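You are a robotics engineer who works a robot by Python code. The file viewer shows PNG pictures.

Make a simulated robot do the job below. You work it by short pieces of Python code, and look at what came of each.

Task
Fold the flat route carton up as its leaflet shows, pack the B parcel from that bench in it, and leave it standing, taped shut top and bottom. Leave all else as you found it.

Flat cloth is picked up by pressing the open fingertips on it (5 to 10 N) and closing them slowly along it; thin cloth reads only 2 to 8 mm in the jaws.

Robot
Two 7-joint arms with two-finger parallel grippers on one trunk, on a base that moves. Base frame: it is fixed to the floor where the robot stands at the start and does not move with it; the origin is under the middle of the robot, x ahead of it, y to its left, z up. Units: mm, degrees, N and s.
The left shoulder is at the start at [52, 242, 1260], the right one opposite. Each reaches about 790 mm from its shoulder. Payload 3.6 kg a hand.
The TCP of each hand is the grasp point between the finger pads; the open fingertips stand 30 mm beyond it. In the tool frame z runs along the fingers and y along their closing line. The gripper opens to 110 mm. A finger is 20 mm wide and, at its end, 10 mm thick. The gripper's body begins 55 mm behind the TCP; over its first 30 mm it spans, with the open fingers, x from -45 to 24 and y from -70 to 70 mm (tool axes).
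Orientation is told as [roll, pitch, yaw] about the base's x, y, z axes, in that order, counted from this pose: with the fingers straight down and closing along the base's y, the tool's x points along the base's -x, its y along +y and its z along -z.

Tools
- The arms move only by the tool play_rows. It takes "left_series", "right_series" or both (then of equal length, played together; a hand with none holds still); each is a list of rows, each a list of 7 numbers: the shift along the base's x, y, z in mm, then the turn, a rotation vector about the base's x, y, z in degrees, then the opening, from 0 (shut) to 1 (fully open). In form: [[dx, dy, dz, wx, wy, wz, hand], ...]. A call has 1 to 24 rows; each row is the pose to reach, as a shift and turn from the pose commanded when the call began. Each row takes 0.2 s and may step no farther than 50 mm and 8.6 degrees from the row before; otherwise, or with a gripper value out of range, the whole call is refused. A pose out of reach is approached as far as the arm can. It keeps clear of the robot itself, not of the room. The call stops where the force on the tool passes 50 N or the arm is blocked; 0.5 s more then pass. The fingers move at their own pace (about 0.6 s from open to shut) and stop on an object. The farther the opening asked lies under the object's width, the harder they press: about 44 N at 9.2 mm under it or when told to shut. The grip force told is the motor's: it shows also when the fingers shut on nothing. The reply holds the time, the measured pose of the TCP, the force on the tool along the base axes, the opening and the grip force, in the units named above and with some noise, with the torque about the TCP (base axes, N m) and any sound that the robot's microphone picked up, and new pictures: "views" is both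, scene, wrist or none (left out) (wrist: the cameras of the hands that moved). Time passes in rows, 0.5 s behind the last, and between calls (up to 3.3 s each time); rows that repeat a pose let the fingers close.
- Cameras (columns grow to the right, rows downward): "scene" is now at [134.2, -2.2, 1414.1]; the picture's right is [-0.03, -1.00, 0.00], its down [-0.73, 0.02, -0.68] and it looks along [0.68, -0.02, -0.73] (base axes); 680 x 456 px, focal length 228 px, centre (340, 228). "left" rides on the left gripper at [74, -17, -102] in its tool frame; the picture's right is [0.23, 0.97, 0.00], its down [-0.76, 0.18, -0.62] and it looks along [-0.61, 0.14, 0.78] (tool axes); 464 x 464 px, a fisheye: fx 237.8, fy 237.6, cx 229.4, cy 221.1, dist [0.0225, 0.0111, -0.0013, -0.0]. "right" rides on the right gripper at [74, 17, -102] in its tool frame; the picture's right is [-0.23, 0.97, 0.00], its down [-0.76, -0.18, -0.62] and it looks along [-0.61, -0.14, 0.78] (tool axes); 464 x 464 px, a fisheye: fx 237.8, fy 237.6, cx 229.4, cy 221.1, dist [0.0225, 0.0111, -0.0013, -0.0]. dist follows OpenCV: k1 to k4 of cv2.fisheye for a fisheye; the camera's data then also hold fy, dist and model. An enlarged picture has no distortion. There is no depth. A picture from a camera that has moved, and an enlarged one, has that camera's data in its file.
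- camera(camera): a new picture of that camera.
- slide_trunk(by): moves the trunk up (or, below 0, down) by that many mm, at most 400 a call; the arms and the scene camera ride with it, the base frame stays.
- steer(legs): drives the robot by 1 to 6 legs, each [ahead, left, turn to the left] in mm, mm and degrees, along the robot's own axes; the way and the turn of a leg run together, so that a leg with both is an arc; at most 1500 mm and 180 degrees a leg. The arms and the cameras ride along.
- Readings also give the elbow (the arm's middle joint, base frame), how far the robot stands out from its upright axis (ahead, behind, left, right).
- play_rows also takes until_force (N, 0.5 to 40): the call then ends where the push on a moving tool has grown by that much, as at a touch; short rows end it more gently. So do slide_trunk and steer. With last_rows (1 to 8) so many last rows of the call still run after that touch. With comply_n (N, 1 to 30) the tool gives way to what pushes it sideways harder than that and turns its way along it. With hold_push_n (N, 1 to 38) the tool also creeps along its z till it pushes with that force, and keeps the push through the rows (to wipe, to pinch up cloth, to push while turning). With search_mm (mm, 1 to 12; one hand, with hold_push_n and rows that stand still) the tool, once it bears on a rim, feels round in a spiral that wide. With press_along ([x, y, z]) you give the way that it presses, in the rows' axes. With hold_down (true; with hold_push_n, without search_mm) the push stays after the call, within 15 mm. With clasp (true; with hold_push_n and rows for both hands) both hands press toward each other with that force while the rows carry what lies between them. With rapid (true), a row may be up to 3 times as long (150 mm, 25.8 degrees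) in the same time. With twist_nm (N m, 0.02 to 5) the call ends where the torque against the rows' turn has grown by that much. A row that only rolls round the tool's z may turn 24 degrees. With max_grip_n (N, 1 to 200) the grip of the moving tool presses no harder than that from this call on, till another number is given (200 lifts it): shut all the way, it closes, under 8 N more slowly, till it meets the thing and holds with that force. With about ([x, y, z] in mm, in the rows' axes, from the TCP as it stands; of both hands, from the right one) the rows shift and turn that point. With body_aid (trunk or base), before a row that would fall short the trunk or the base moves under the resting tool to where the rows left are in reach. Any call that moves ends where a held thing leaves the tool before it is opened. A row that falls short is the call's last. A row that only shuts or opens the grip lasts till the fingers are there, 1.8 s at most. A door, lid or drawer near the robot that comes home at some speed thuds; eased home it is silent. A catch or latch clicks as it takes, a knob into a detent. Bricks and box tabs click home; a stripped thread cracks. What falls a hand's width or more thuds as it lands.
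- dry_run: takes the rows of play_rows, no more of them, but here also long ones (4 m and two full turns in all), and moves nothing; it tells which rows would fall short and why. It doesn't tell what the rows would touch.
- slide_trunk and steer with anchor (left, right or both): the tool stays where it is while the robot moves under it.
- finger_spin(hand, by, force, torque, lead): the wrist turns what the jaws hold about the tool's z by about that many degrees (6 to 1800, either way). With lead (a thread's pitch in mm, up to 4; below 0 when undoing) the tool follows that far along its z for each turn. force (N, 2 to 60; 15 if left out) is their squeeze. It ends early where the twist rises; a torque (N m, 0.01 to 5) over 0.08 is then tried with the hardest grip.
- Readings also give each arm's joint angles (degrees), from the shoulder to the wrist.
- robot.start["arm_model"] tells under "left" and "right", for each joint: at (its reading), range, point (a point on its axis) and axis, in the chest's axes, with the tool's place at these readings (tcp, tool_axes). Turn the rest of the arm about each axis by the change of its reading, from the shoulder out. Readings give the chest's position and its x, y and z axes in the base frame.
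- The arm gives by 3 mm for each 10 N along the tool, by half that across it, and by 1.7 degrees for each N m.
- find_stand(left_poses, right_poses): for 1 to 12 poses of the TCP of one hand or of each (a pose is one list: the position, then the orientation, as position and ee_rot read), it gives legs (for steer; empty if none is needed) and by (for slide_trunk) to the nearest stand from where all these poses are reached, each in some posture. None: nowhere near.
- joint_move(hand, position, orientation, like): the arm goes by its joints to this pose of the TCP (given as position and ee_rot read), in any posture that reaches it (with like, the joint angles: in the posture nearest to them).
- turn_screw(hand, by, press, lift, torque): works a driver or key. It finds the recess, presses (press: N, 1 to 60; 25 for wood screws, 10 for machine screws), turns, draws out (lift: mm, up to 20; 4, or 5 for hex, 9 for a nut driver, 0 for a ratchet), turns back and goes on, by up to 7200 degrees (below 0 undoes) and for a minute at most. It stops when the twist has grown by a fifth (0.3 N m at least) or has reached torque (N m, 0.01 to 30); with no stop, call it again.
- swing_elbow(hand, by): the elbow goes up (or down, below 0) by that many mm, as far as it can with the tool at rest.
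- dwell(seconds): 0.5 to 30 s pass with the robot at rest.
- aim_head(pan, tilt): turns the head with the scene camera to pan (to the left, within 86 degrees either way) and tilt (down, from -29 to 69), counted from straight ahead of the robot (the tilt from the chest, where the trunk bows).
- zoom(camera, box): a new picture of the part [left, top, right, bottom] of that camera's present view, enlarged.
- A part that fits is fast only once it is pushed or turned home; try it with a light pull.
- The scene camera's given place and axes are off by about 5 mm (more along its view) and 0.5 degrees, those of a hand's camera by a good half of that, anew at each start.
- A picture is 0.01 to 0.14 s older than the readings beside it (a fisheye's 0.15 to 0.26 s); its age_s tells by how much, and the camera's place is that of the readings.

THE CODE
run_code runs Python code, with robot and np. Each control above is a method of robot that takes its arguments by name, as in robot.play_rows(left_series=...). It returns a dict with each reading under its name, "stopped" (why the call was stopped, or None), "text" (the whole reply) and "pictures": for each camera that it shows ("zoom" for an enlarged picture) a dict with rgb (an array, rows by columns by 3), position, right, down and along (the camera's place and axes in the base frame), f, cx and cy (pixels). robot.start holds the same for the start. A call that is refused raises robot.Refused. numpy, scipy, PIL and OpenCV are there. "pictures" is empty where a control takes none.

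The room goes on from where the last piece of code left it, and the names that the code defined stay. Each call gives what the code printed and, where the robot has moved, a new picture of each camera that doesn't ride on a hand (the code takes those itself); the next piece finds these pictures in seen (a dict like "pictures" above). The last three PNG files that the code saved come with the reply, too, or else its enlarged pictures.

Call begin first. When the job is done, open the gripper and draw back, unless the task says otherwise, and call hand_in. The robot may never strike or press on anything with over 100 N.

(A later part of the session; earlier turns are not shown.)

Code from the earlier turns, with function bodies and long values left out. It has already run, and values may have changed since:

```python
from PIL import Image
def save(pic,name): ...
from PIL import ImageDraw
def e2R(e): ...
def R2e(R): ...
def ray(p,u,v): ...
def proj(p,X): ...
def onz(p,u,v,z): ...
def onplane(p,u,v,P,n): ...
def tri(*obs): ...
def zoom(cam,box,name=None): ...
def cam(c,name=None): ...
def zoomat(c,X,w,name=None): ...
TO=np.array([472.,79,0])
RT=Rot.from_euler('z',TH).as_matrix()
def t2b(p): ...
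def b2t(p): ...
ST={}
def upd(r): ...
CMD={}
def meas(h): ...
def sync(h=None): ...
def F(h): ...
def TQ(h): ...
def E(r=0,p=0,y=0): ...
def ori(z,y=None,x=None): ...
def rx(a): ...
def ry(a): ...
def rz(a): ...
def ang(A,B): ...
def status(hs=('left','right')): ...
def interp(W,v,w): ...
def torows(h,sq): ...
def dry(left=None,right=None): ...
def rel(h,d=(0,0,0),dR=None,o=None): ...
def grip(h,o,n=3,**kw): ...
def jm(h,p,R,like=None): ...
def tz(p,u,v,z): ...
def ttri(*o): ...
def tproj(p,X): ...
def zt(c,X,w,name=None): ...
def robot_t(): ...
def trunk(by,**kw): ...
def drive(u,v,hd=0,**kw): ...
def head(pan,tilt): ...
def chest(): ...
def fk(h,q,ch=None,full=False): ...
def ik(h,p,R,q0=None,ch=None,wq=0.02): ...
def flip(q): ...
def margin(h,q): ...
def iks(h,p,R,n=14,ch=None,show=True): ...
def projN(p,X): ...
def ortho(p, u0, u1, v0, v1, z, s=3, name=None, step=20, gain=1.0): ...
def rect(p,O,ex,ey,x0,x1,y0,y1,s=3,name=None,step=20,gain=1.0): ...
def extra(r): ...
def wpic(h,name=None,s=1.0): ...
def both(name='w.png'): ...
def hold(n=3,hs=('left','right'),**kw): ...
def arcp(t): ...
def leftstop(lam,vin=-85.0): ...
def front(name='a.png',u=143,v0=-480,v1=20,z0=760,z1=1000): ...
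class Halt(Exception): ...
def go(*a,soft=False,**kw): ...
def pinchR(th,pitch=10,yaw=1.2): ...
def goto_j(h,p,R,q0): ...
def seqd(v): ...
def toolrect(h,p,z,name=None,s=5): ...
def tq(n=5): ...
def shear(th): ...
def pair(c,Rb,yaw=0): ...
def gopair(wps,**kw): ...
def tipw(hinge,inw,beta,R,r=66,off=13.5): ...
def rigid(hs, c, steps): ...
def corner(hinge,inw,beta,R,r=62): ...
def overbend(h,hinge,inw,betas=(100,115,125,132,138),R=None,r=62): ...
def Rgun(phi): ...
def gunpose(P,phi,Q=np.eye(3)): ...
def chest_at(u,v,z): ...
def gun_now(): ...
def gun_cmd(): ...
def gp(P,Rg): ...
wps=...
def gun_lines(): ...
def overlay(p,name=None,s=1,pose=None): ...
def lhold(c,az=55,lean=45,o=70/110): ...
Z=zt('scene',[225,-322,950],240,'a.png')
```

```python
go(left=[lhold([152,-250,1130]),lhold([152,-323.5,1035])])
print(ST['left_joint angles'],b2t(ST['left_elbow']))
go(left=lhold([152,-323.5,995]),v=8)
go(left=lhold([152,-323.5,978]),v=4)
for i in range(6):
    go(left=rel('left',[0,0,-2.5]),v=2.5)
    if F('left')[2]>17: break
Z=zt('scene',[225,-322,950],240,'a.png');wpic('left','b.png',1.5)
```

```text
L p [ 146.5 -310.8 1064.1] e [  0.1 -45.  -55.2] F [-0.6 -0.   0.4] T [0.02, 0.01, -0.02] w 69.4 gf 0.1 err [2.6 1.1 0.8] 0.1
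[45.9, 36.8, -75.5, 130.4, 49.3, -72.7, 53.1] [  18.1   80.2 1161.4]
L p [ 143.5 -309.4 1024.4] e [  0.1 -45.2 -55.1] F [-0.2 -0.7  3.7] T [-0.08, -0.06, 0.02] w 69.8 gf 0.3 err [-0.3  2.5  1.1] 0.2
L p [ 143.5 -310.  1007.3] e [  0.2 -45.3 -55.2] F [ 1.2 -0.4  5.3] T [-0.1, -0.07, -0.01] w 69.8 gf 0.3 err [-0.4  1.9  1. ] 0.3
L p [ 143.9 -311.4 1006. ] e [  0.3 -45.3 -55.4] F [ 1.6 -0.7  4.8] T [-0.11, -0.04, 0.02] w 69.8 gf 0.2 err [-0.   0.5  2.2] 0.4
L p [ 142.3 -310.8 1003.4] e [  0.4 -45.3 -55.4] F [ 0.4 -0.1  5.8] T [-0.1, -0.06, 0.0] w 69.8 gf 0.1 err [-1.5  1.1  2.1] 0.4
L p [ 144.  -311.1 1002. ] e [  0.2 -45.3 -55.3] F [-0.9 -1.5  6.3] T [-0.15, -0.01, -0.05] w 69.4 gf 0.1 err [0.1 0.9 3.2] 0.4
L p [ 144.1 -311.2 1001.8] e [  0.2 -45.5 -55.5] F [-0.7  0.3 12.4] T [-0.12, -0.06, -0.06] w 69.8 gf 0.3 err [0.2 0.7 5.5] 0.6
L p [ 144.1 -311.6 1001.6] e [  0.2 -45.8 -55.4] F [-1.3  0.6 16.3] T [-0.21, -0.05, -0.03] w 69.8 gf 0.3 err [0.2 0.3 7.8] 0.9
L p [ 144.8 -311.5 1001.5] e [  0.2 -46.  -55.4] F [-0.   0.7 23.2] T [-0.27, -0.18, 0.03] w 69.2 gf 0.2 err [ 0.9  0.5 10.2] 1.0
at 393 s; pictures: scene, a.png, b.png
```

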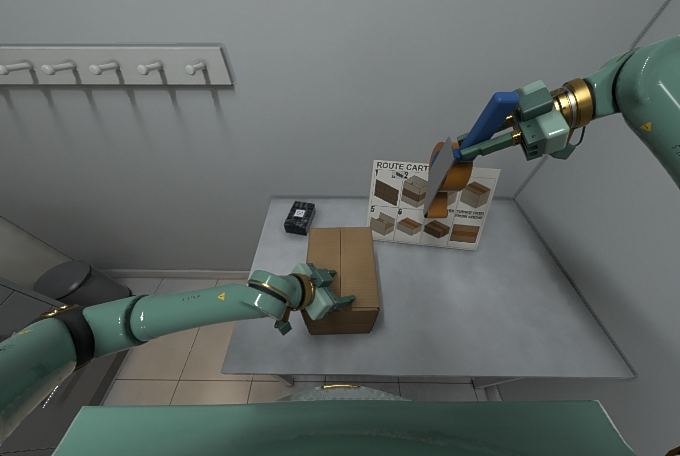

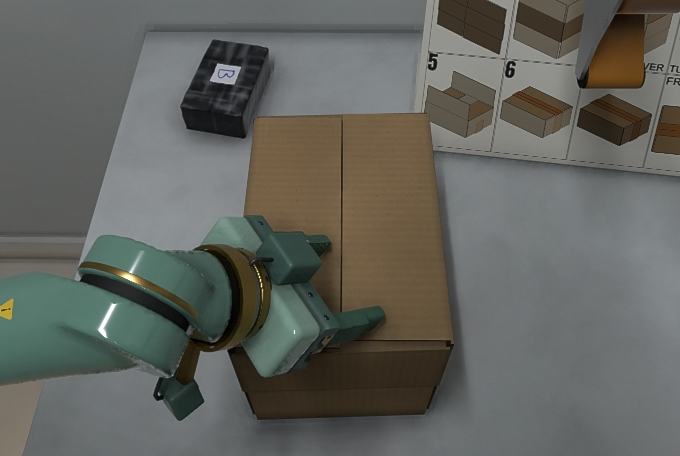

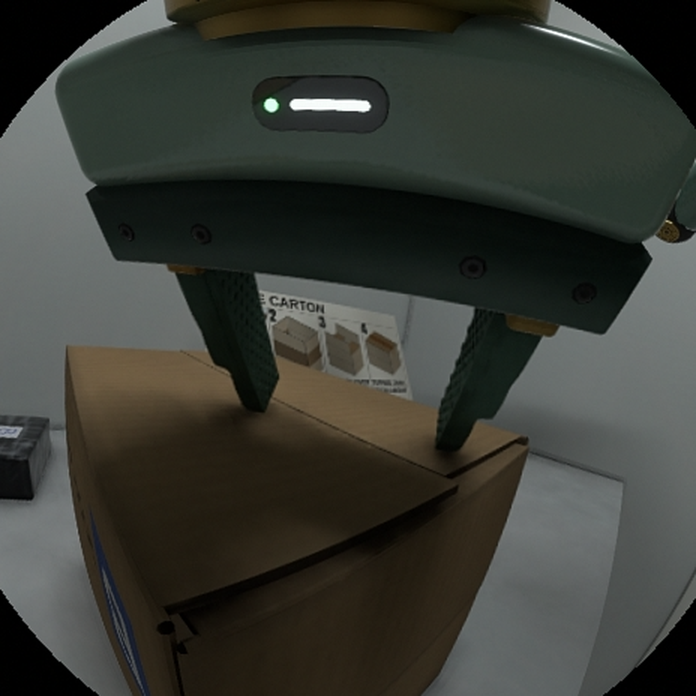

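```python
G_p=np.array([211.5,32,-5.])
go(left=rel('left',[0,0,1.5]),quiet=True)
go(right=[gp([330,-420,1070],Rgun(82)),gp([385,-323,1030],Rgun(85)),gp([385,-323,995],Rgun(85))],v=25)
hold(4)
print(ST['right_joint angles'],gun_now()[0])
Z=zt('scene',[360,-322,1000],110,'a.png');overlay(Z,'a.png',2)
p=cam('left');Lz=zt('left',[385,-323,1000],110);overlay(Lz,'b.png',2)
```

```text
R p [ 396.6 -324.8 1207.4] e [ -8.7 -54.7  97.2] F [-0.8  0.1 -4.7] T [-0.02, 0.11, -0.02] w 21.8 gf 44.3 err [-1.9  3.2 -1.1] 0.1
L p [ 144.8 -311.3 1001.5] e [  0.2 -46.1 -55.2] F [-0.4 -0.1 19.8] T [-0.27, -0.17, 0.0] w 69.2 gf 0.0 err [0.9 0.7 8.7] 1.1
R p [ 396.5 -324.9 1207.6] e [ -8.6 -54.5  97.1] F [ 0.2 -0.2 -3.9] T [-0.02, 0.13, 0.0] w 21.8 gf 44.7 err [-2.   3.1 -0.9] 0.2
[72.4, 12.9, -51.4, 55.4, 123.3, -84.8, -38.2] [ 383.  -320.7  994.1]
at 399 s; pictures: scene, a.png, b.png
```

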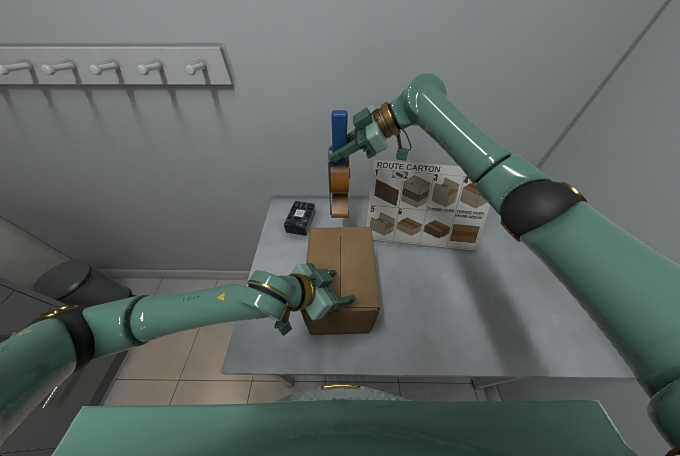

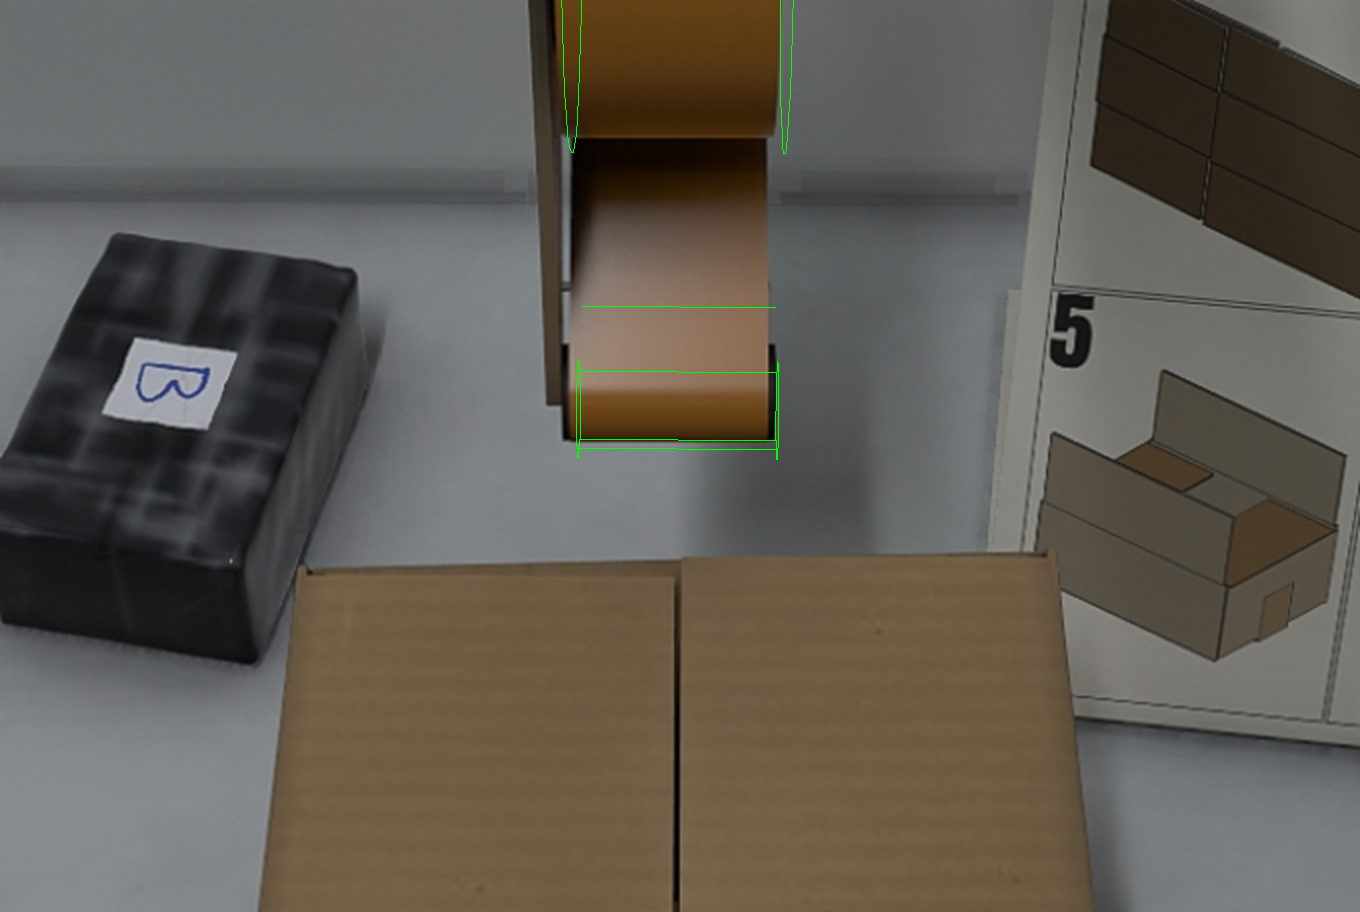

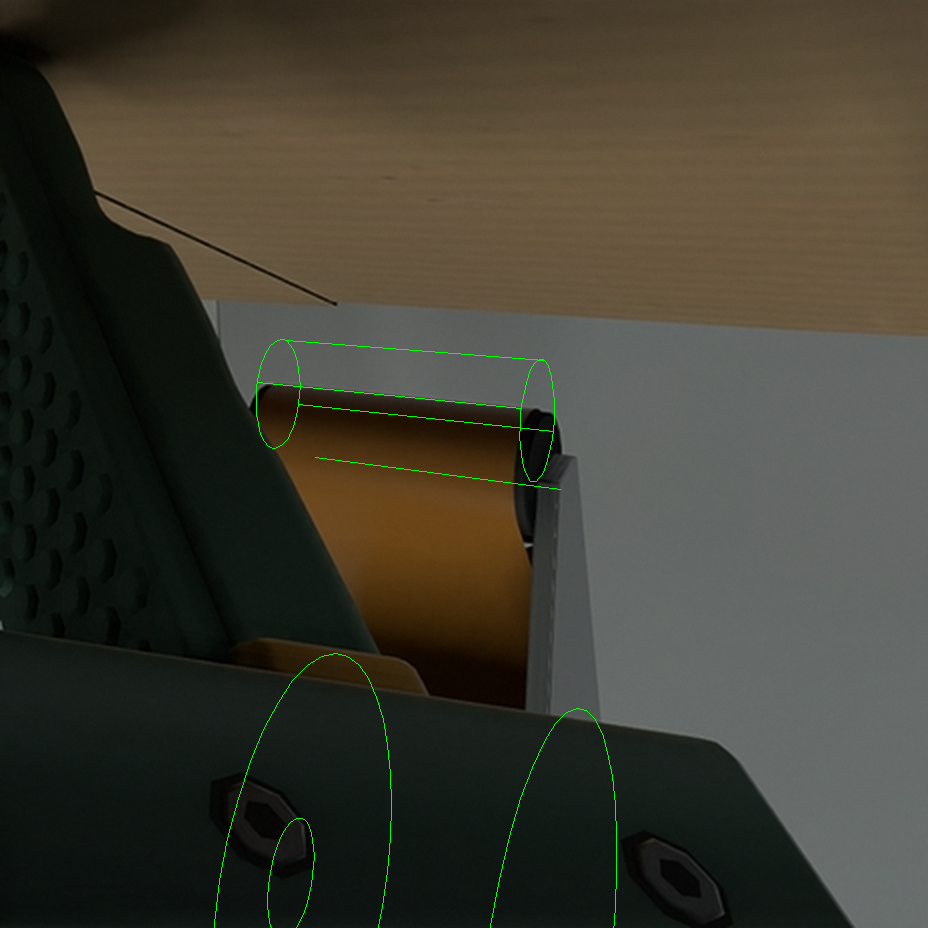

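```python
print('roller end',ttri((Z,281.5,196),(Lz,270,238)),'model',gun_now()[0]+[0,26,0])
print('seam far end',ttri((Z,338.5,288),(Lz,167,151)))
print('scene on z',tz(Z,338.5,288,973.2),tz(Z,341,279,973.2),tz(Z,338.5,450,973.2))
print('roller ends',tz(Z,281.5,196,1002),tz(Z,388,196,1002),'tape',tz(Z,285,196,1002),tz(Z,384,196,1002))
overlay(cam('right'),'b.png',2)
```

```text
roller end (array([ 377.7, -293.3, 1005.2]), [0.2, 0.2]) model [ 383.  -294.7  994.1]
seam far end (array([ 341.9, -321.1,  979.1]), [0.1, 0.1])
scene on z [ 346.8 -321.2  973.2] [ 352.5 -322.3  973.2] [ 252.9 -322.2  973.2]
roller ends [ 380.8 -292.9 1002. ] [ 381.5 -344.8 1002. ] tape [ 380.8 -294.6 1002. ] [ 381.5 -342.9 1002. ]
at 399 s; pictures: b.png
```

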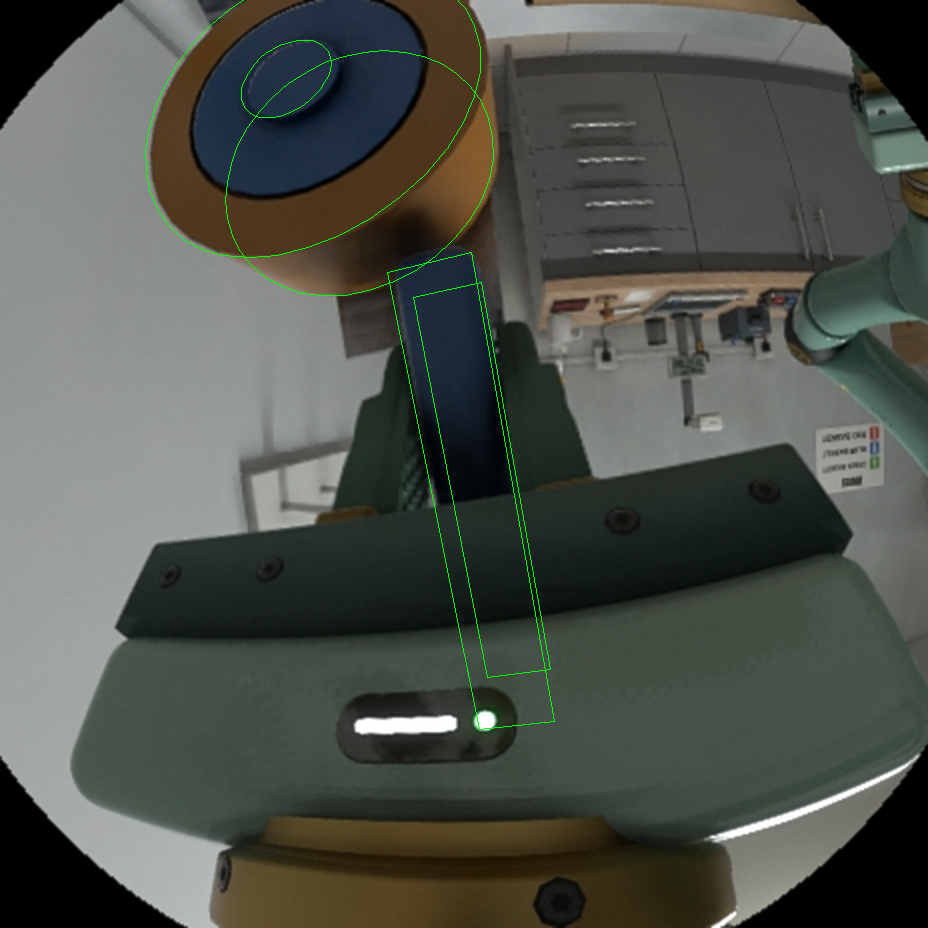

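```python
G_p=np.array([207,32,-5.])
QY=rz(0.9)
def gs(tag=''):
    P,Rg=gun_now();Pc,_=gun_cmd();p,R=meas('right')
    f=F('right')-F0;print(tag,'roller',P,'cmd',Pc,'phi',round(np.degrees(np.arctan2(Rg[2,0],-Rg[0,0])),1),'f',f,'T',np.round(TQ('right'),2).tolist(),'w',ST['right_grip_width'],'| L',F('left'))
    return f
def gg(P,phi,v=5,w=2,tag='',**kw):
    r=go(right=gp(P,QY@Rgun(phi)),v=v,w=w,quiet=True,**kw);return gs(tag)
F0=np.array([0,0,-4.3])
gg([380,-324.5,970],85,v=15)
gg([378,-324.5,936],85,v=10)
upd(robot.dwell(seconds=1));gs();T0=TQ('right').copy()
for u in np.arange(370,350,-2.):
    f=gg([u,-324.5,936],85,v=3)
    if f[0]>4.5: break
Z=zt('scene',[360,-322,1000],110,'a.png')
```

```text
roller [ 380.4 -323.7  969.8] cmd [ 380.  -324.5  970. ] phi 84.8 f [ 0.7 -0.1  0.7] T [-0.04, 0.13, 0.04] w 21.8 | L [-0.7 -0.7 20.1]
 roller [ 377.8 -324.9  935.1] cmd [ 378.  -324.5  936. ] phi 85.0 f [-0.5 -0.5  0.3] T [-0.01, 0.13, -0.01] w 21.8 | L [-0.4  0.3 20.7]
 roller [ 377.9 -325.1  935.5] cmd [ 378.  -324.5  936. ] phi 85.0 f [-0.1  0.5  0.9] T [-0.01, 0.11, 0.03] w 21.8 | L [ 0.1  0.5 20.1]
 roller [ 368.6 -324.1  935.5] cmd [ 370.  -324.5  936. ] phi 85.0 f [0.4 1.  0.9] T [-0.02, 0.1, 0.01] w 21.8 | L [-0.3  0.1 19.5]
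 roller [ 367.5 -324.4  935. ] cmd [ 368.  -324.5  936. ] phi 84.9 f [-0.3  0.2 -0.2] T [-0.01, 0.08, 0.01] w 21.8 | L [-0.3  0.  19.8]
 roller [ 367.6 -323.9  935.5] cmd [ 366.  -324.5  936. ] phi 84.4 f [1.6 0.2 0.4] T [-0.02, -0.22, 0.02] w 21.8 | L [ 0.2  0.6 20.6]
 roller [ 367.7 -324.2  933.8] cmd [ 364.  -324.5  936. ] phi 84.0 f [2.6 1.2 0.2] T [0.03, -0.45, -0.01] w 21.8 | L [-1.3  1.  20.8]
 roller [ 366.1 -324.1  935. ] cmd [ 362.  -324.5  936. ] phi 83.6 f [ 2.9 -0.6 -0.2] T [-0.04, -0.66, 0.05] w 21.8 | L [-0.1 -0.5 20.2]
   >> heard: rip
 roller [ 366.1 -325.2  935.1] cmd [ 360.  -324.5  936. ] phi 83.5 f [ 4.5  0.4 -0.1] T [0.04, -0.74, 0.08] w 21.8 | L [-0.6  1.2 20. ]
 roller [ 365.7 -325.   933.9] cmd [ 358.  -324.5  936. ] phi 83.1 f [5.5 0.4 0.1] T [0.06, -0.95, 0.02] w 21.8 | L [-1.1 -0.3 20.2]
at 406 s; pictures: scene, a.png
```

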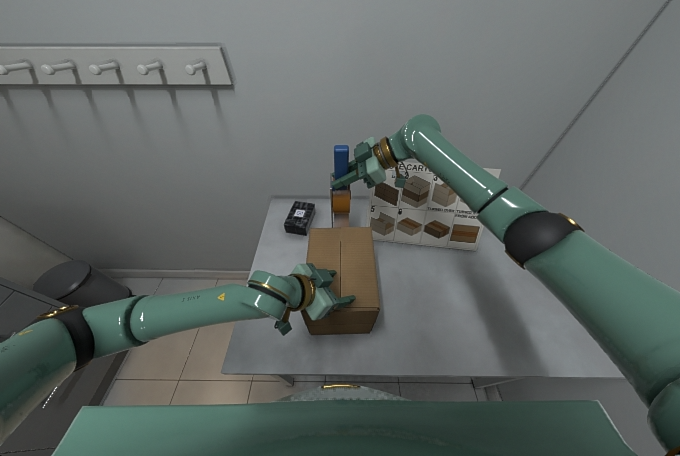

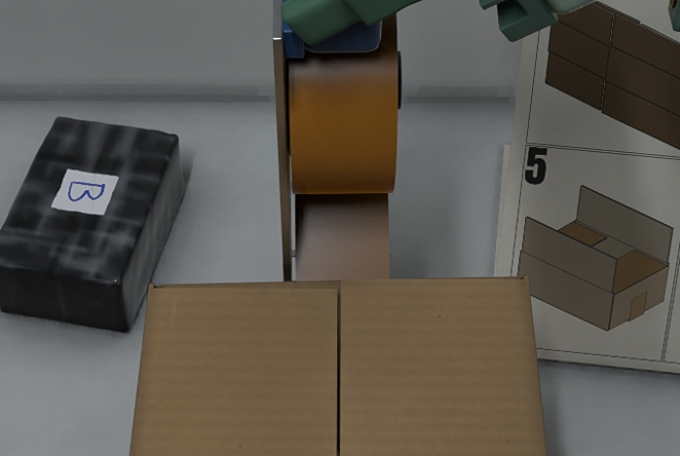

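```python
for z in [942,949,956,963,969]:
    f=gg([358,-324,z],85,v=3)
    if np.linalg.norm(f)>16: break
Z=zt('scene',[360,-322,1000],110,'a.png');zt('left',[365,-323,990],110,'b.png')
```

```text
roller [ 366.7 -325.2  941.8] cmd [ 358. -324.  942.] phi 83.1 f [5.  0.5 0.6] T [-0.0, -0.94, 0.05] w 21.8 | L [ 0.3  0.6 20.4]
 roller [ 366.4 -324.8  948.3] cmd [ 358. -324.  949.] phi 83.1 f [ 5.  -0.5 -0.1] T [0.02, -0.87, 0.06] w 21.8 | L [-1.1 -0.1 21.3]
   >> heard: rip
 roller [ 367.  -323.7  955.7] cmd [ 358. -324.  956.] phi 83.1 f [ 4.2 -0.8 -0.1] T [-0.03, -0.92, 0.05] w 21.8 | L [-0.1 -0.3 19.9]
 roller [ 365.  -326.4  962. ] cmd [ 358. -324.  963.] phi 83.1 f [ 5.6  0.8 -0.4] T [-0.01, -0.94, 0.08] w 21.8 | L [-0.3 -0.4 20.8]
 roller [ 365.9 -324.4  967. ] cmd [ 358. -324.  969.] phi 83.3 f [ 4.9  0.6 -0.2] T [0.02, -0.89, 0.04] w 21.8 | L [ 0.2 -0.5 21.2]
at 411 s; pictures: scene, a.png, b.png
```

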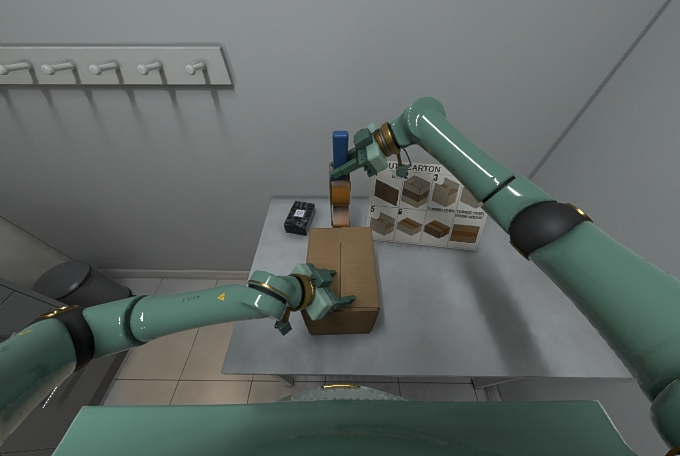

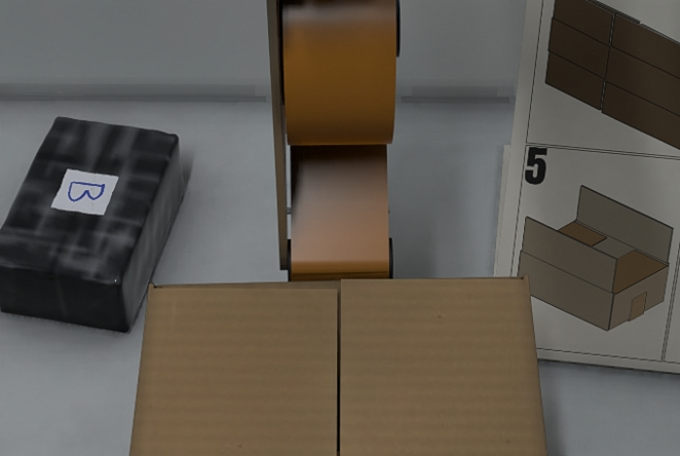

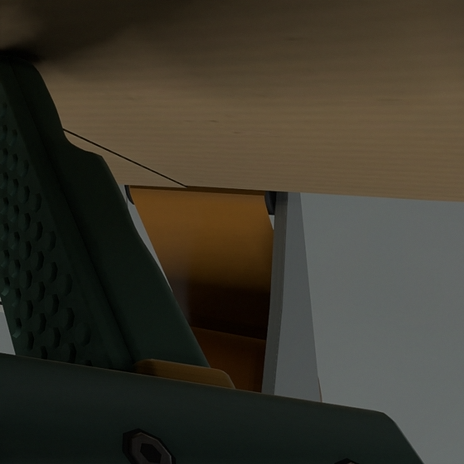

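```python
for u,z in [(358,974),(357,978),(355,981),(352,982.5),(347,982.5),(340,982.5)]:
    f=gg([u,-324,z],85,v=2)
    if np.linalg.norm(f)>18: break
Z=zt('scene',[345,-322,1000],110,'a.png');zt('left',[350,-323,985],110,'b.png')
```

```text
>> heard: rip
 roller [ 364.2 -324.6  975.2] cmd [ 358. -324.  974.] phi 83.5 f [4.8 0.1 2.2] T [-0.02, -0.71, 0.06] w 21.8 | L [ 1.   0.7 20. ]
 roller [ 361.1 -324.6  977.7] cmd [ 357. -324.  978.] phi 83.9 f [2.7 0.7 0.4] T [-0.07, -0.48, 0.0] w 21.8 | L [-0.3  0.3 20.7]
 roller [ 358.3 -324.9  980.3] cmd [ 355. -324.  981.] phi 84.0 f [3.6 0.4 2.8] T [0.03, -0.41, -0.01] w 21.8 | L [ 0.9 -0.3 20. ]
 roller [ 356.3 -323.6  983.2] cmd [ 352.  -324.   982.5] phi 84.1 f [2.8 0.4 3.8] T [0.01, -0.33, 0.0] w 21.8 | L [ 0.1 -0.  19.8]
 roller [ 346.7 -325.5  985.4] cmd [ 347.  -324.   982.5] phi 84.9 f [ 0.9 -0.   7.6] T [-0.08, 0.01, 0.03] w 21.8 | L [ 0.5 -1.  19.5]
 roller [ 340.1 -323.6  985.4] cmd [ 340.  -324.   982.5] phi 84.8 f [ 0.4 -0.3  9.7] T [0.09, 0.02, 0.03] w 21.8 | L [-0.3 -0.1 20.3]
at 416 s; pictures: scene, a.png, b.png
```

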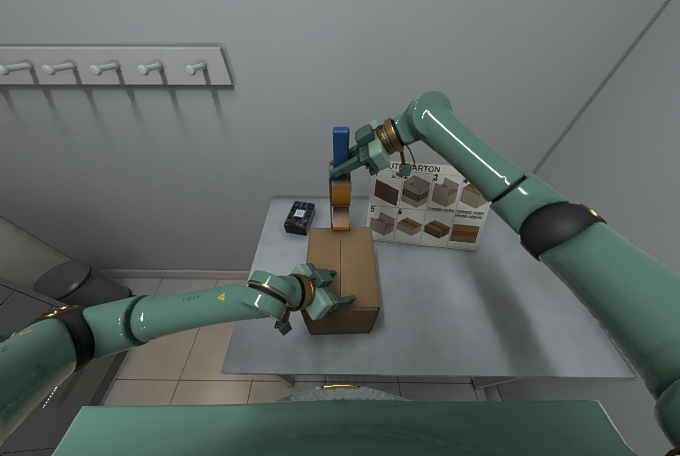

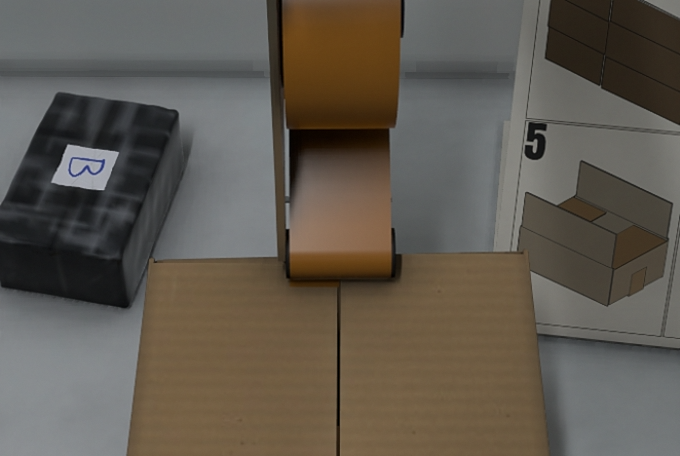

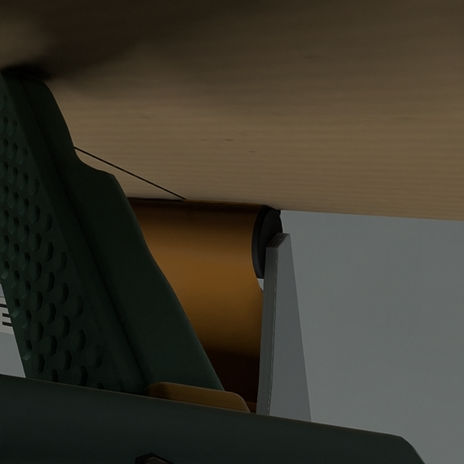

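```python
zc=982.0
def vs(u): return -324-0.011*(340-u)
for u in [325,310,295,280,265,250,236]:
    f=gg([u,vs(u),zc],85,v=4)
    zc+=np.clip((f[2]-11)*0.12,-1,1)
    if np.linalg.norm(f)>22: break
print(zc,ST['right_joint angles'])
Z=zt('scene',[290,-322,1000],140,'a.png');wpic('left','b.png',1.6);zt('left',[300,-323,975],110,'c.png')
```

```text
>> heard: rip
 roller [ 325.8 -325.5  985.4] cmd [ 325.  -324.2  982. ] phi 84.9 f [0.6 0.2 7. ] T [0.02, 0.06, 0.0] w 21.8 | L [ 0.2  0.9 19.8]
   >> heard: rip
 roller [ 311.  -323.6  984.5] cmd [ 310.  -324.3  981.5] phi 84.8 f [0.8 0.3 8.8] T [0.02, -0.05, 0.01] w 21.8 | L [ 1.2  0.7 19.3]
 roller [ 296.2 -324.3  984.5] cmd [ 295.  -324.5  981.3] phi 84.5 f [ 1.   0.9 14. ] T [0.02, -0.07, -0.01] w 21.8 | L [ 0.5  0.7 21. ]
   >> heard: rip
 roller [ 278.7 -324.5  983.9] cmd [ 280.  -324.7  981.6] phi 84.7 f [ 1.3  0.2 10. ] T [0.03, -0.02, -0.01] w 21.8 | L [ 1.5  1.  19.5]
   >> heard: rip
 roller [ 263.7 -324.2  985. ] cmd [ 265.  -324.8  981.5] phi 84.8 f [ 0.9  0.2 11.5] T [-0.01, -0.06, -0.01] w 21.8 | L [ 0.4 -0.2 19.5]
 roller [ 248.8 -324.7  984.9] cmd [ 250.  -325.   981.6] phi 84.7 f [ 1.6  0.3 10.9] T [0.05, 0.01, -0.03] w 21.8 | L [ 0.4 -0.1 18.8]
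   >> heard: rip
 roller [ 235.8 -325.2  983.7] cmd [ 236.  -325.1  981.5] phi 84.7 f [ 0.8 -0.1 11.8] T [0.09, -0.04, -0.02] w 21.8 | L [ 0.3  0.6 19.3]
981.64 [59.1, 32.1, -55.0, 104.0, 111.1, -71.7, -16.4]
at 424 s; pictures: scene, a.png, b.png, c.png
```

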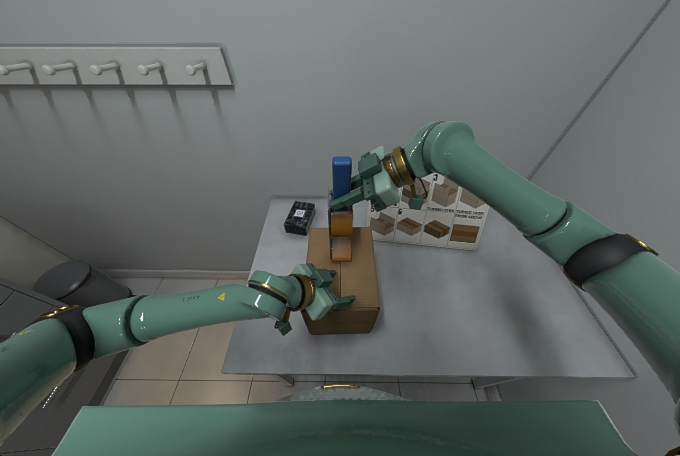

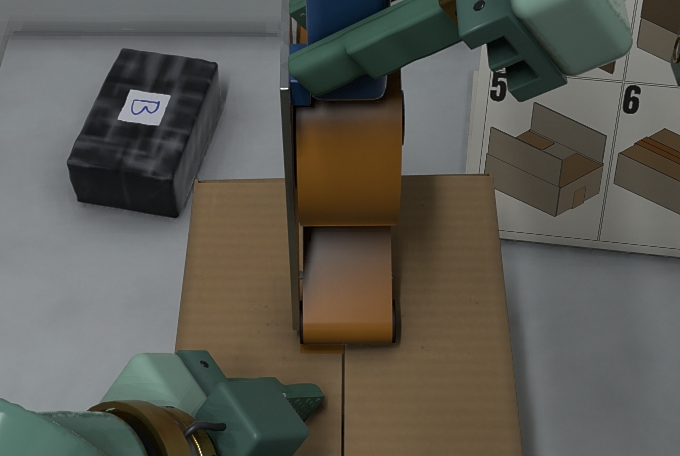

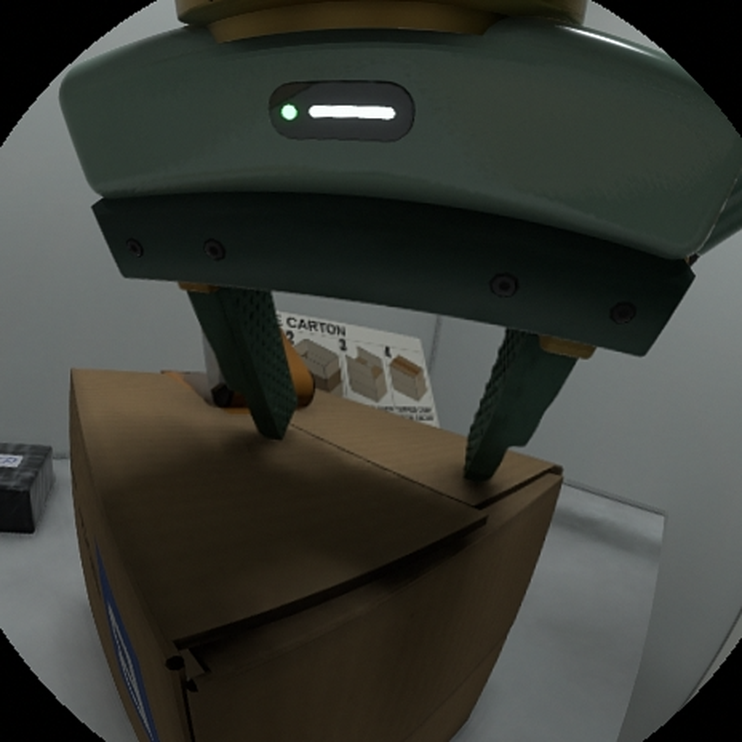

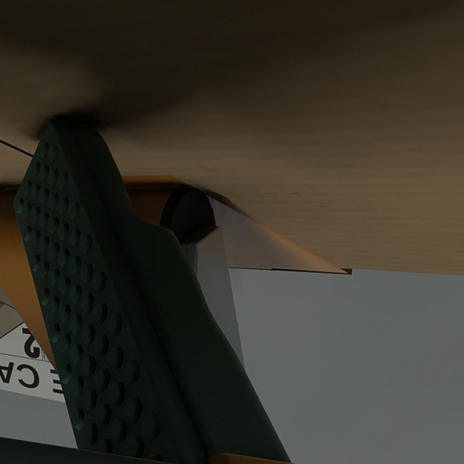

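```python
go(left=rel('left',[0,0,14]),v=3);gs()
go(left=rel('left',[0,15,30]),v=8);gs()
Z=zt('scene',[240,-322,1000],170,'a.png')
go(left=[lhold([200,-170,1050],az=75),([330,-190,1010],rx(-50)@E(0,0,-90))],v=25)
hold(2,('left',))
print(ST['left_joint angles'])
wpic('left','b.png',1.6);p=zt('left',[330,-323,965],150);Image.fromarray(p['rgb'][::-1,::-1]).resize((800,800),Image.LANCZOS).save('c.png')
```

```text
L p [ 142.6 -312.2 1007.7] e [  0.2 -45.  -55.2] F [ 0.1 -1.  -0.3] T [0.01, -0.01, 0.02] w 69.2 gf 0.0 err [-1.3 -0.3  0.9] 0.2
 roller [ 234.8 -325.2  984.7] cmd [ 236.  -325.1  981.5] phi 85.0 f [ 0.4  1.3 12.3] T [0.02, 0.09, -0.02] w 21.8 | L [ 0.1 -1.  -0.3]
L p [ 142.1 -296.6 1036.6] e [  0.2 -45.  -55.2] F [-0.8 -0.2 -0.4] T [-0.01, 0.0, -0.02] w 69.2 gf 0.0 err [-1.8  0.3 -0.2] 0.2
 roller [ 234.8 -325.2  984.7] cmd [ 236.  -325.1  981.5] phi 85.0 f [ 1.3  0.6 12.8] T [0.03, 0.12, -0.04] w 21.8 | L [-0.8 -0.2 -0.4]
L p [ 327.8 -188.6 1008. ] e [ -0.1 -50.2 -90. ] F [-0.1 -1.1 -0.2] T [-0.02, 0.04, 0.01] w 69.2 gf 0.1 err [-2.2  1.4 -2. ] 0.2
L p [ 327.6 -188.3 1007.9] e [ -0.  -50.  -89.9] F [0.3 0.8 0.2] T [0.0, -0.05, 0.02] w 69.2 gf 0.1 err [-2.4  1.7 -2.1] 0.1
[59.9, 32.1, -72.2, 61.6, 137.3, -71.3, -63.0]
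at 430 s; pictures: scene, a.png, b.png, c.png
```

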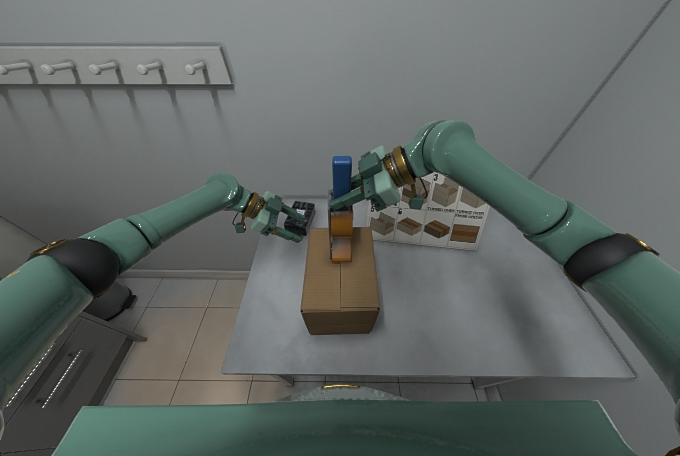

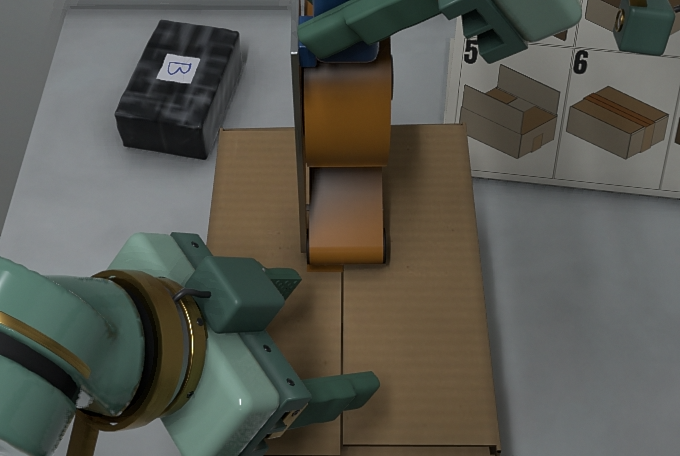

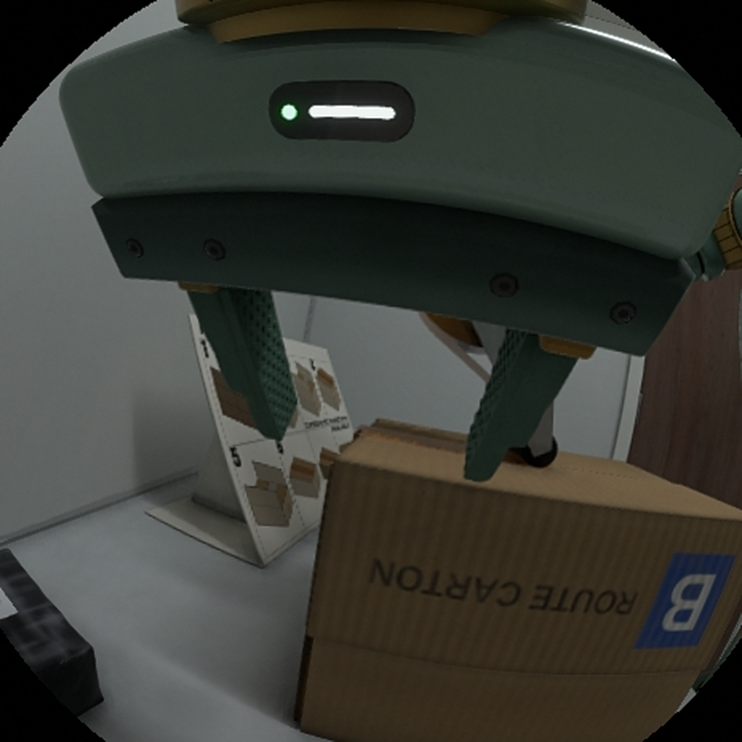

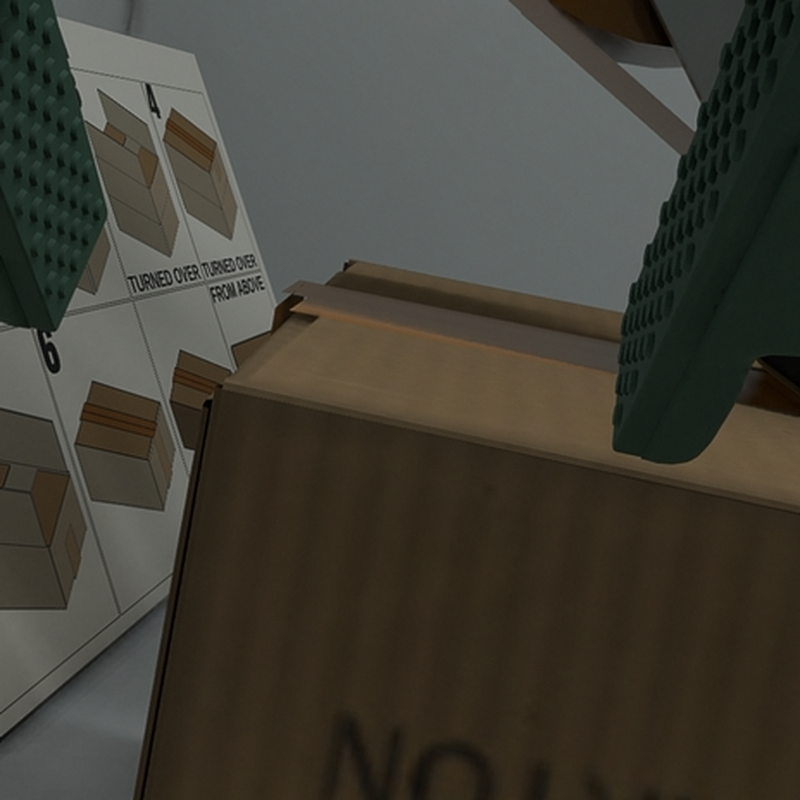

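```python
go(left=lhold([240,-150,1060],o=30/110),v=30)
def back(du,dv=0,anchor='right',keepz=True):
    Pc,Rc=gun_cmd()
    r=upd(robot.steer(legs=[[du,dv,0]],anchor=anchor));extra(r);print(r['stopped'],robot_t())
    sync();gs('after drive');print(ST['right_joint angles'])
back(-90,15)
Z=zt('scene',[240,-322,1000],170,'a.png')
```

```text
L p [ 233.7 -137.1 1089.2] e [  0. -45. -55.] F [ 0.8 -0.7 -0.3] T [0.0, -0.05, -0.02] w 29.3 gf 0.0 err [1.8 1.3 0.9] 0.0
None (array([-288.1, -313.8]), np.float64(0.9000000000000012))
after drive roller [ 235.8 -324.2  984.2] cmd [ 235.8 -324.2  984.2] phi 85.5 f [-0.2 -0.5 10. ] T [-0.06, 0.29, 0.01] w 21.8 | L [0.2 0.1 0.3]
[65.3, 23.8, -52.8, 78.1, 121.7, -80.2, -30.3]
at 435 s; pictures: scene, a.png
```

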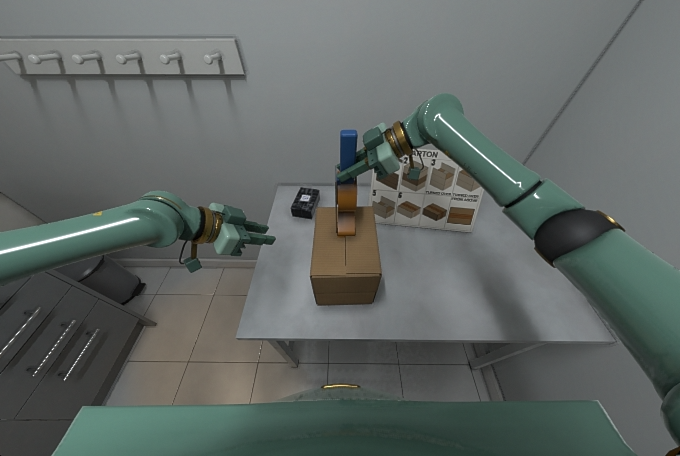

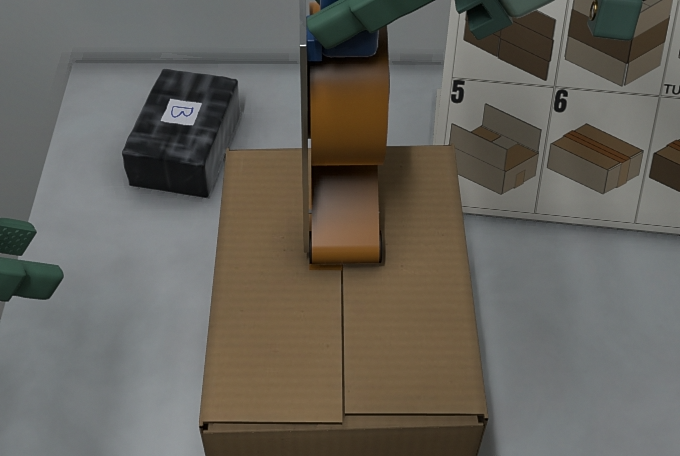

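```python
CMD['right'][0]=CMD['right'][0]+[0,0,-2.6]
zc=981.4
for ph in [79,73,67,62]:
    f=gg([234,vs(234),zc],ph,v=8,w=2)
    zc+=np.clip((f[2]-10)*0.2,-1.5,1.5)
off=gun_cmd()[0]-gun_now()[0];Rc=CMD['right'][1].copy();pc=CMD['right'][0].copy();pm=meas('right')[0]
back(-120,10)
CMD['right'][0]=CMD['right'][0]+(pc-pm);CMD['right'][1]=Rc;gs()
go(left=[lhold([165,-235,1020],o=30/110),lhold([165,-254,985],o=30/110)],v=20)
print(ST['left_joint angles'])
go(left=lhold([165,-254,973],o=30/110),v=3)
for i in range(5):
    go(left=rel('left',[0,0,-2.0]),v=2.5)
    if F('left')[2]>16: break
gs()
Z=zt('scene',[180,-322,1000],170,'a.png')
```

```text
roller [ 234.3 -324.7  984. ] cmd [ 234.  -325.2  981.4] phi 79.2 f [0.2 0.2 2.4] T [-0.01, 0.1, 0.02] w 21.8 | L [-0.  -0.1  0.1]
 roller [ 232.8 -325.4  985.7] cmd [ 234.  -325.2  979.9] phi 72.9 f [-0.4  0.1  6.8] T [0.0, -0.04, 0.01] w 21.8 | L [0.5 0.3 0.8]
 roller [ 234.7 -326.5  985.7] cmd [ 234.  -325.2  979.3] phi 66.4 f [0.4 0.8 7.2] T [0.11, -0.28, 0.06] w 21.8 | L [-0.1  0.4 -0.8]
 roller [ 234.9 -324.2  985.4] cmd [ 234.  -325.2  978.7] phi 61.5 f [-0.9 -0.2  7.8] T [0.02, -0.25, 0.02] w 21.8 | L [ 0.8  1.1 -0.6]
None (array([-410.6, -309.4]), np.float64(0.9000000000000012))
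after drive roller [ 233.4 -324.2  985.1] cmd [ 233.4 -324.2  985.1] phi 61.3 f [ 0.7 -0.4  8.2] T [-0.01, -0.35, -0.05] w 21.8 | L [ 0.6 -0.1  0.4]
[59.0, 24.3, -47.9, 80.9, 106.1, -67.1, -52.7]
 roller [ 233.4 -324.2  985.1] cmd [ 232.  -325.5  978.2] phi 61.3 f [ 0.7 -0.4  8.2] T [-0.01, -0.35, -0.05] w 21.8 | L [ 0.6 -0.1  0.4]
L p [ 160.6 -241.5 1012.1] e [ -0.1 -45.  -54.9] F [-0.2 -0.4  0. ] T [-0.02, 0.0, 0.0] w 29.3 gf 0.1 err [ 3.8  0.9 -1.2] 0.1
[65.2, 27.4, -84.1, 75.8, 86.3, -38.4, -1.4]
L p [ 159.8 -242.5 1002.5] e [  0.  -45.  -54.9] F [ 1.3 -0.3  2. ] T [0.02, -0.09, -0.01] w 29.4 gf 0.5 err [ 2.9 -0.1  1.2] 0.1
L p [ 159.7 -242.5 1002.3] e [  0.1 -45.3 -55. ] F [0.4 0.6 6.6] T [-0.06, -0.1, -0.01] w 29.4 gf 0.1 err [ 2.8 -0.1  3. ] 0.3
L p [ 159.7 -243.3 1000. ] e [  0.1 -45.6 -55. ] F [ 0.1 -0.6 10.2] T [-0.14, -0.09, -0.02] w 29.3 gf 0.1 err [ 2.8 -0.9  2.7] 0.6
L p [ 160.  -243.   999.9] e [  0.2 -45.7 -55.1] F [-0.6 -1.1 13.9] T [-0.1, -0.11, -0.01] w 29.3 gf 0.0 err [ 3.1 -0.5  4.6] 0.7
L p [ 160.3 -243.   999.8] e [  0.1 -45.9 -55.2] F [ 1.6 -0.  14.9] T [-0.13, -0.16, 0.03] w 29.3 gf 0.1 err [ 3.4 -0.6  6.5] 0.9
L p [ 159.5 -240.8 1001.6] e [  0.2 -46.2 -55.1] F [ 0.2 -0.6 19.5] T [-0.26, -0.18, -0.03] w 29.3 gf 0.1 err [ 2.6  1.6 10.3] 1.2
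 roller [ 231.9 -323.9  986.7] cmd [ 232.  -325.5  978.2] phi 61.7 f [0.3 0.4 0.5] T [-0.03, 0.15, -0.01] w 21.8 | L [ 0.2 -0.6 19.5]
at 448 s; pictures: scene, a.png
```

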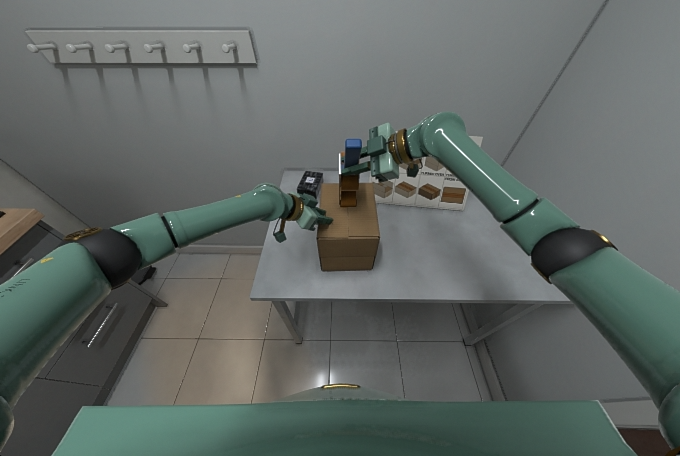

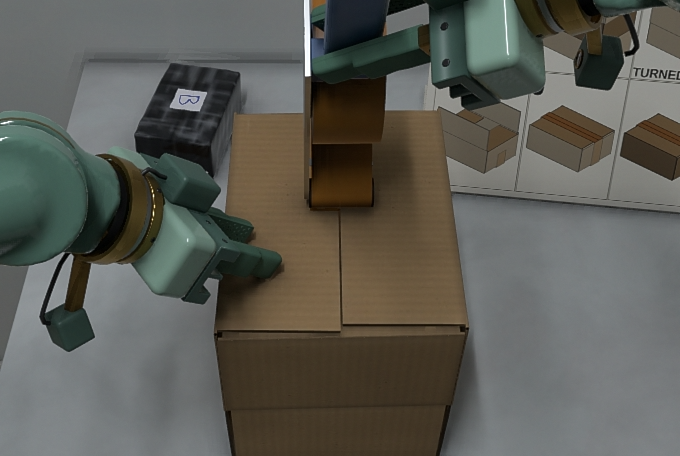

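```python
sync('right');P,_=gun_cmd();zc=P[2]
for i in range(8):
    zc-=1.5;f=gg([232,vs(232),zc],62,v=2)
    if f[2]>9: break
for u in [218,203,188,173,158,143,128,115]:
    f=gg([u,vs(u),zc],62,v=4)
    zc+=np.clip((f[2]-10.5)*0.2,-1.5,1.5)
    if np.linalg.norm(f)>22: break
print(zc,ST['right_joint angles'])
Z=zt('scene',[130,-322,1000],170,'a.png');wpic('left','b.png',1.6)
ortho(Z,60,260,-440,-210,973,3,'c.png',gain=1.4)
```

```text
roller [ 233.7 -325.   986. ] cmd [ 232.  -325.2  985.2] phi 61.3 f [-0.3  0.8  3.5] T [0.07, 0.02, 0.04] w 21.8 | L [ 0.6 -0.4 18.3]
 roller [ 234.9 -323.9  985.5] cmd [ 232.  -325.2  983.7] phi 61.2 f [-1.5  0.3  6.9] T [0.05, -0.08, 0.0] w 21.8 | L [ 0.7 -0.9 18.7]
 roller [ 235.1 -324.1  985.5] cmd [ 232.  -325.2  982.2] phi 61.1 f [-0.8  0.4  7. ] T [0.02, -0.03, 0.05] w 21.8 | L [ 0.6  0.1 19.2]
 roller [ 235.4 -324.9  986.1] cmd [ 232.  -325.2  980.7] phi 60.6 f [-0.8  0.  11. ] T [-0.05, -0.3, 0.0] w 21.8 | L [ 1.1 -0.2 17.4]
   >> heard: rip
 roller [ 223.9 -325.5  985.9] cmd [ 218.  -325.3  980.7] phi 60.1 f [ 0.9 -0.   9.4] T [-0.06, -0.55, -0.01] w 21.8 | L [-0.2  0.6 18.1]
 roller [ 212.3 -326.2  986.2] cmd [ 203.  -325.5  980.4] phi 59.7 f [ 0.9 -0.2 11.6] T [-0.07, -0.8, -0.03] w 21.8 | L [-0.2  0.  18.3]
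   >> heard: rip
 roller [ 194.3 -326.1  985. ] cmd [ 188.  -325.7  980.7] phi 60.0 f [ 0.9 -0.6 10.5] T [0.04, -0.6, 0.03] w 21.8 | L [-0.3  0.  17.5]
   >> heard: rip
 roller [ 178.4 -325.7  984.2] cmd [ 173.  -325.8  980.7] phi 60.0 f [ 0.5  0.8 10. ] T [0.08, -0.65, 0.01] w 21.8 | L [ 0.1 -0.8 18.4]
   >> heard: rip
 roller [ 164.9 -326.1  984.9] cmd [ 158.  -326.   980.6] phi 60.2 f [1.3 0.5 9.2] T [-0.01, -0.56, 0.03] w 21.8 | L [-0.5 -0.3 18.2]
 roller [ 152.2 -325.   984.8] cmd [ 143.  -326.2  980.3] phi 59.7 f [ 1.2  0.  10.3] T [-0.02, -0.69, -0.04] w 21.8 | L [-0.4 -0.5 18.5]
   >> heard: rip
 roller [ 134.3 -325.1  984.9] cmd [ 128.  -326.3  980.3] phi 60.1 f [ 1.   0.6 10. ] T [0.04, -0.63, 0.03] w 21.8 | L [-0.3  0.5 18.4]
   >> heard: rip
 roller [ 123.1 -325.5  985.4] cmd [ 115.  -326.5  980.2] phi 59.7 f [ 0.4 -0.2 10.3] T [0.03, -0.71, -0.02] w 21.8 | L [-0.5 -1.2 18.3]
980.1109517950329 [48.8, 37.0, -49.4, 113.0, 91.8, -60.7, -34.0]
at 459 s; pictures: scene, a.png, b.png, c.png
```

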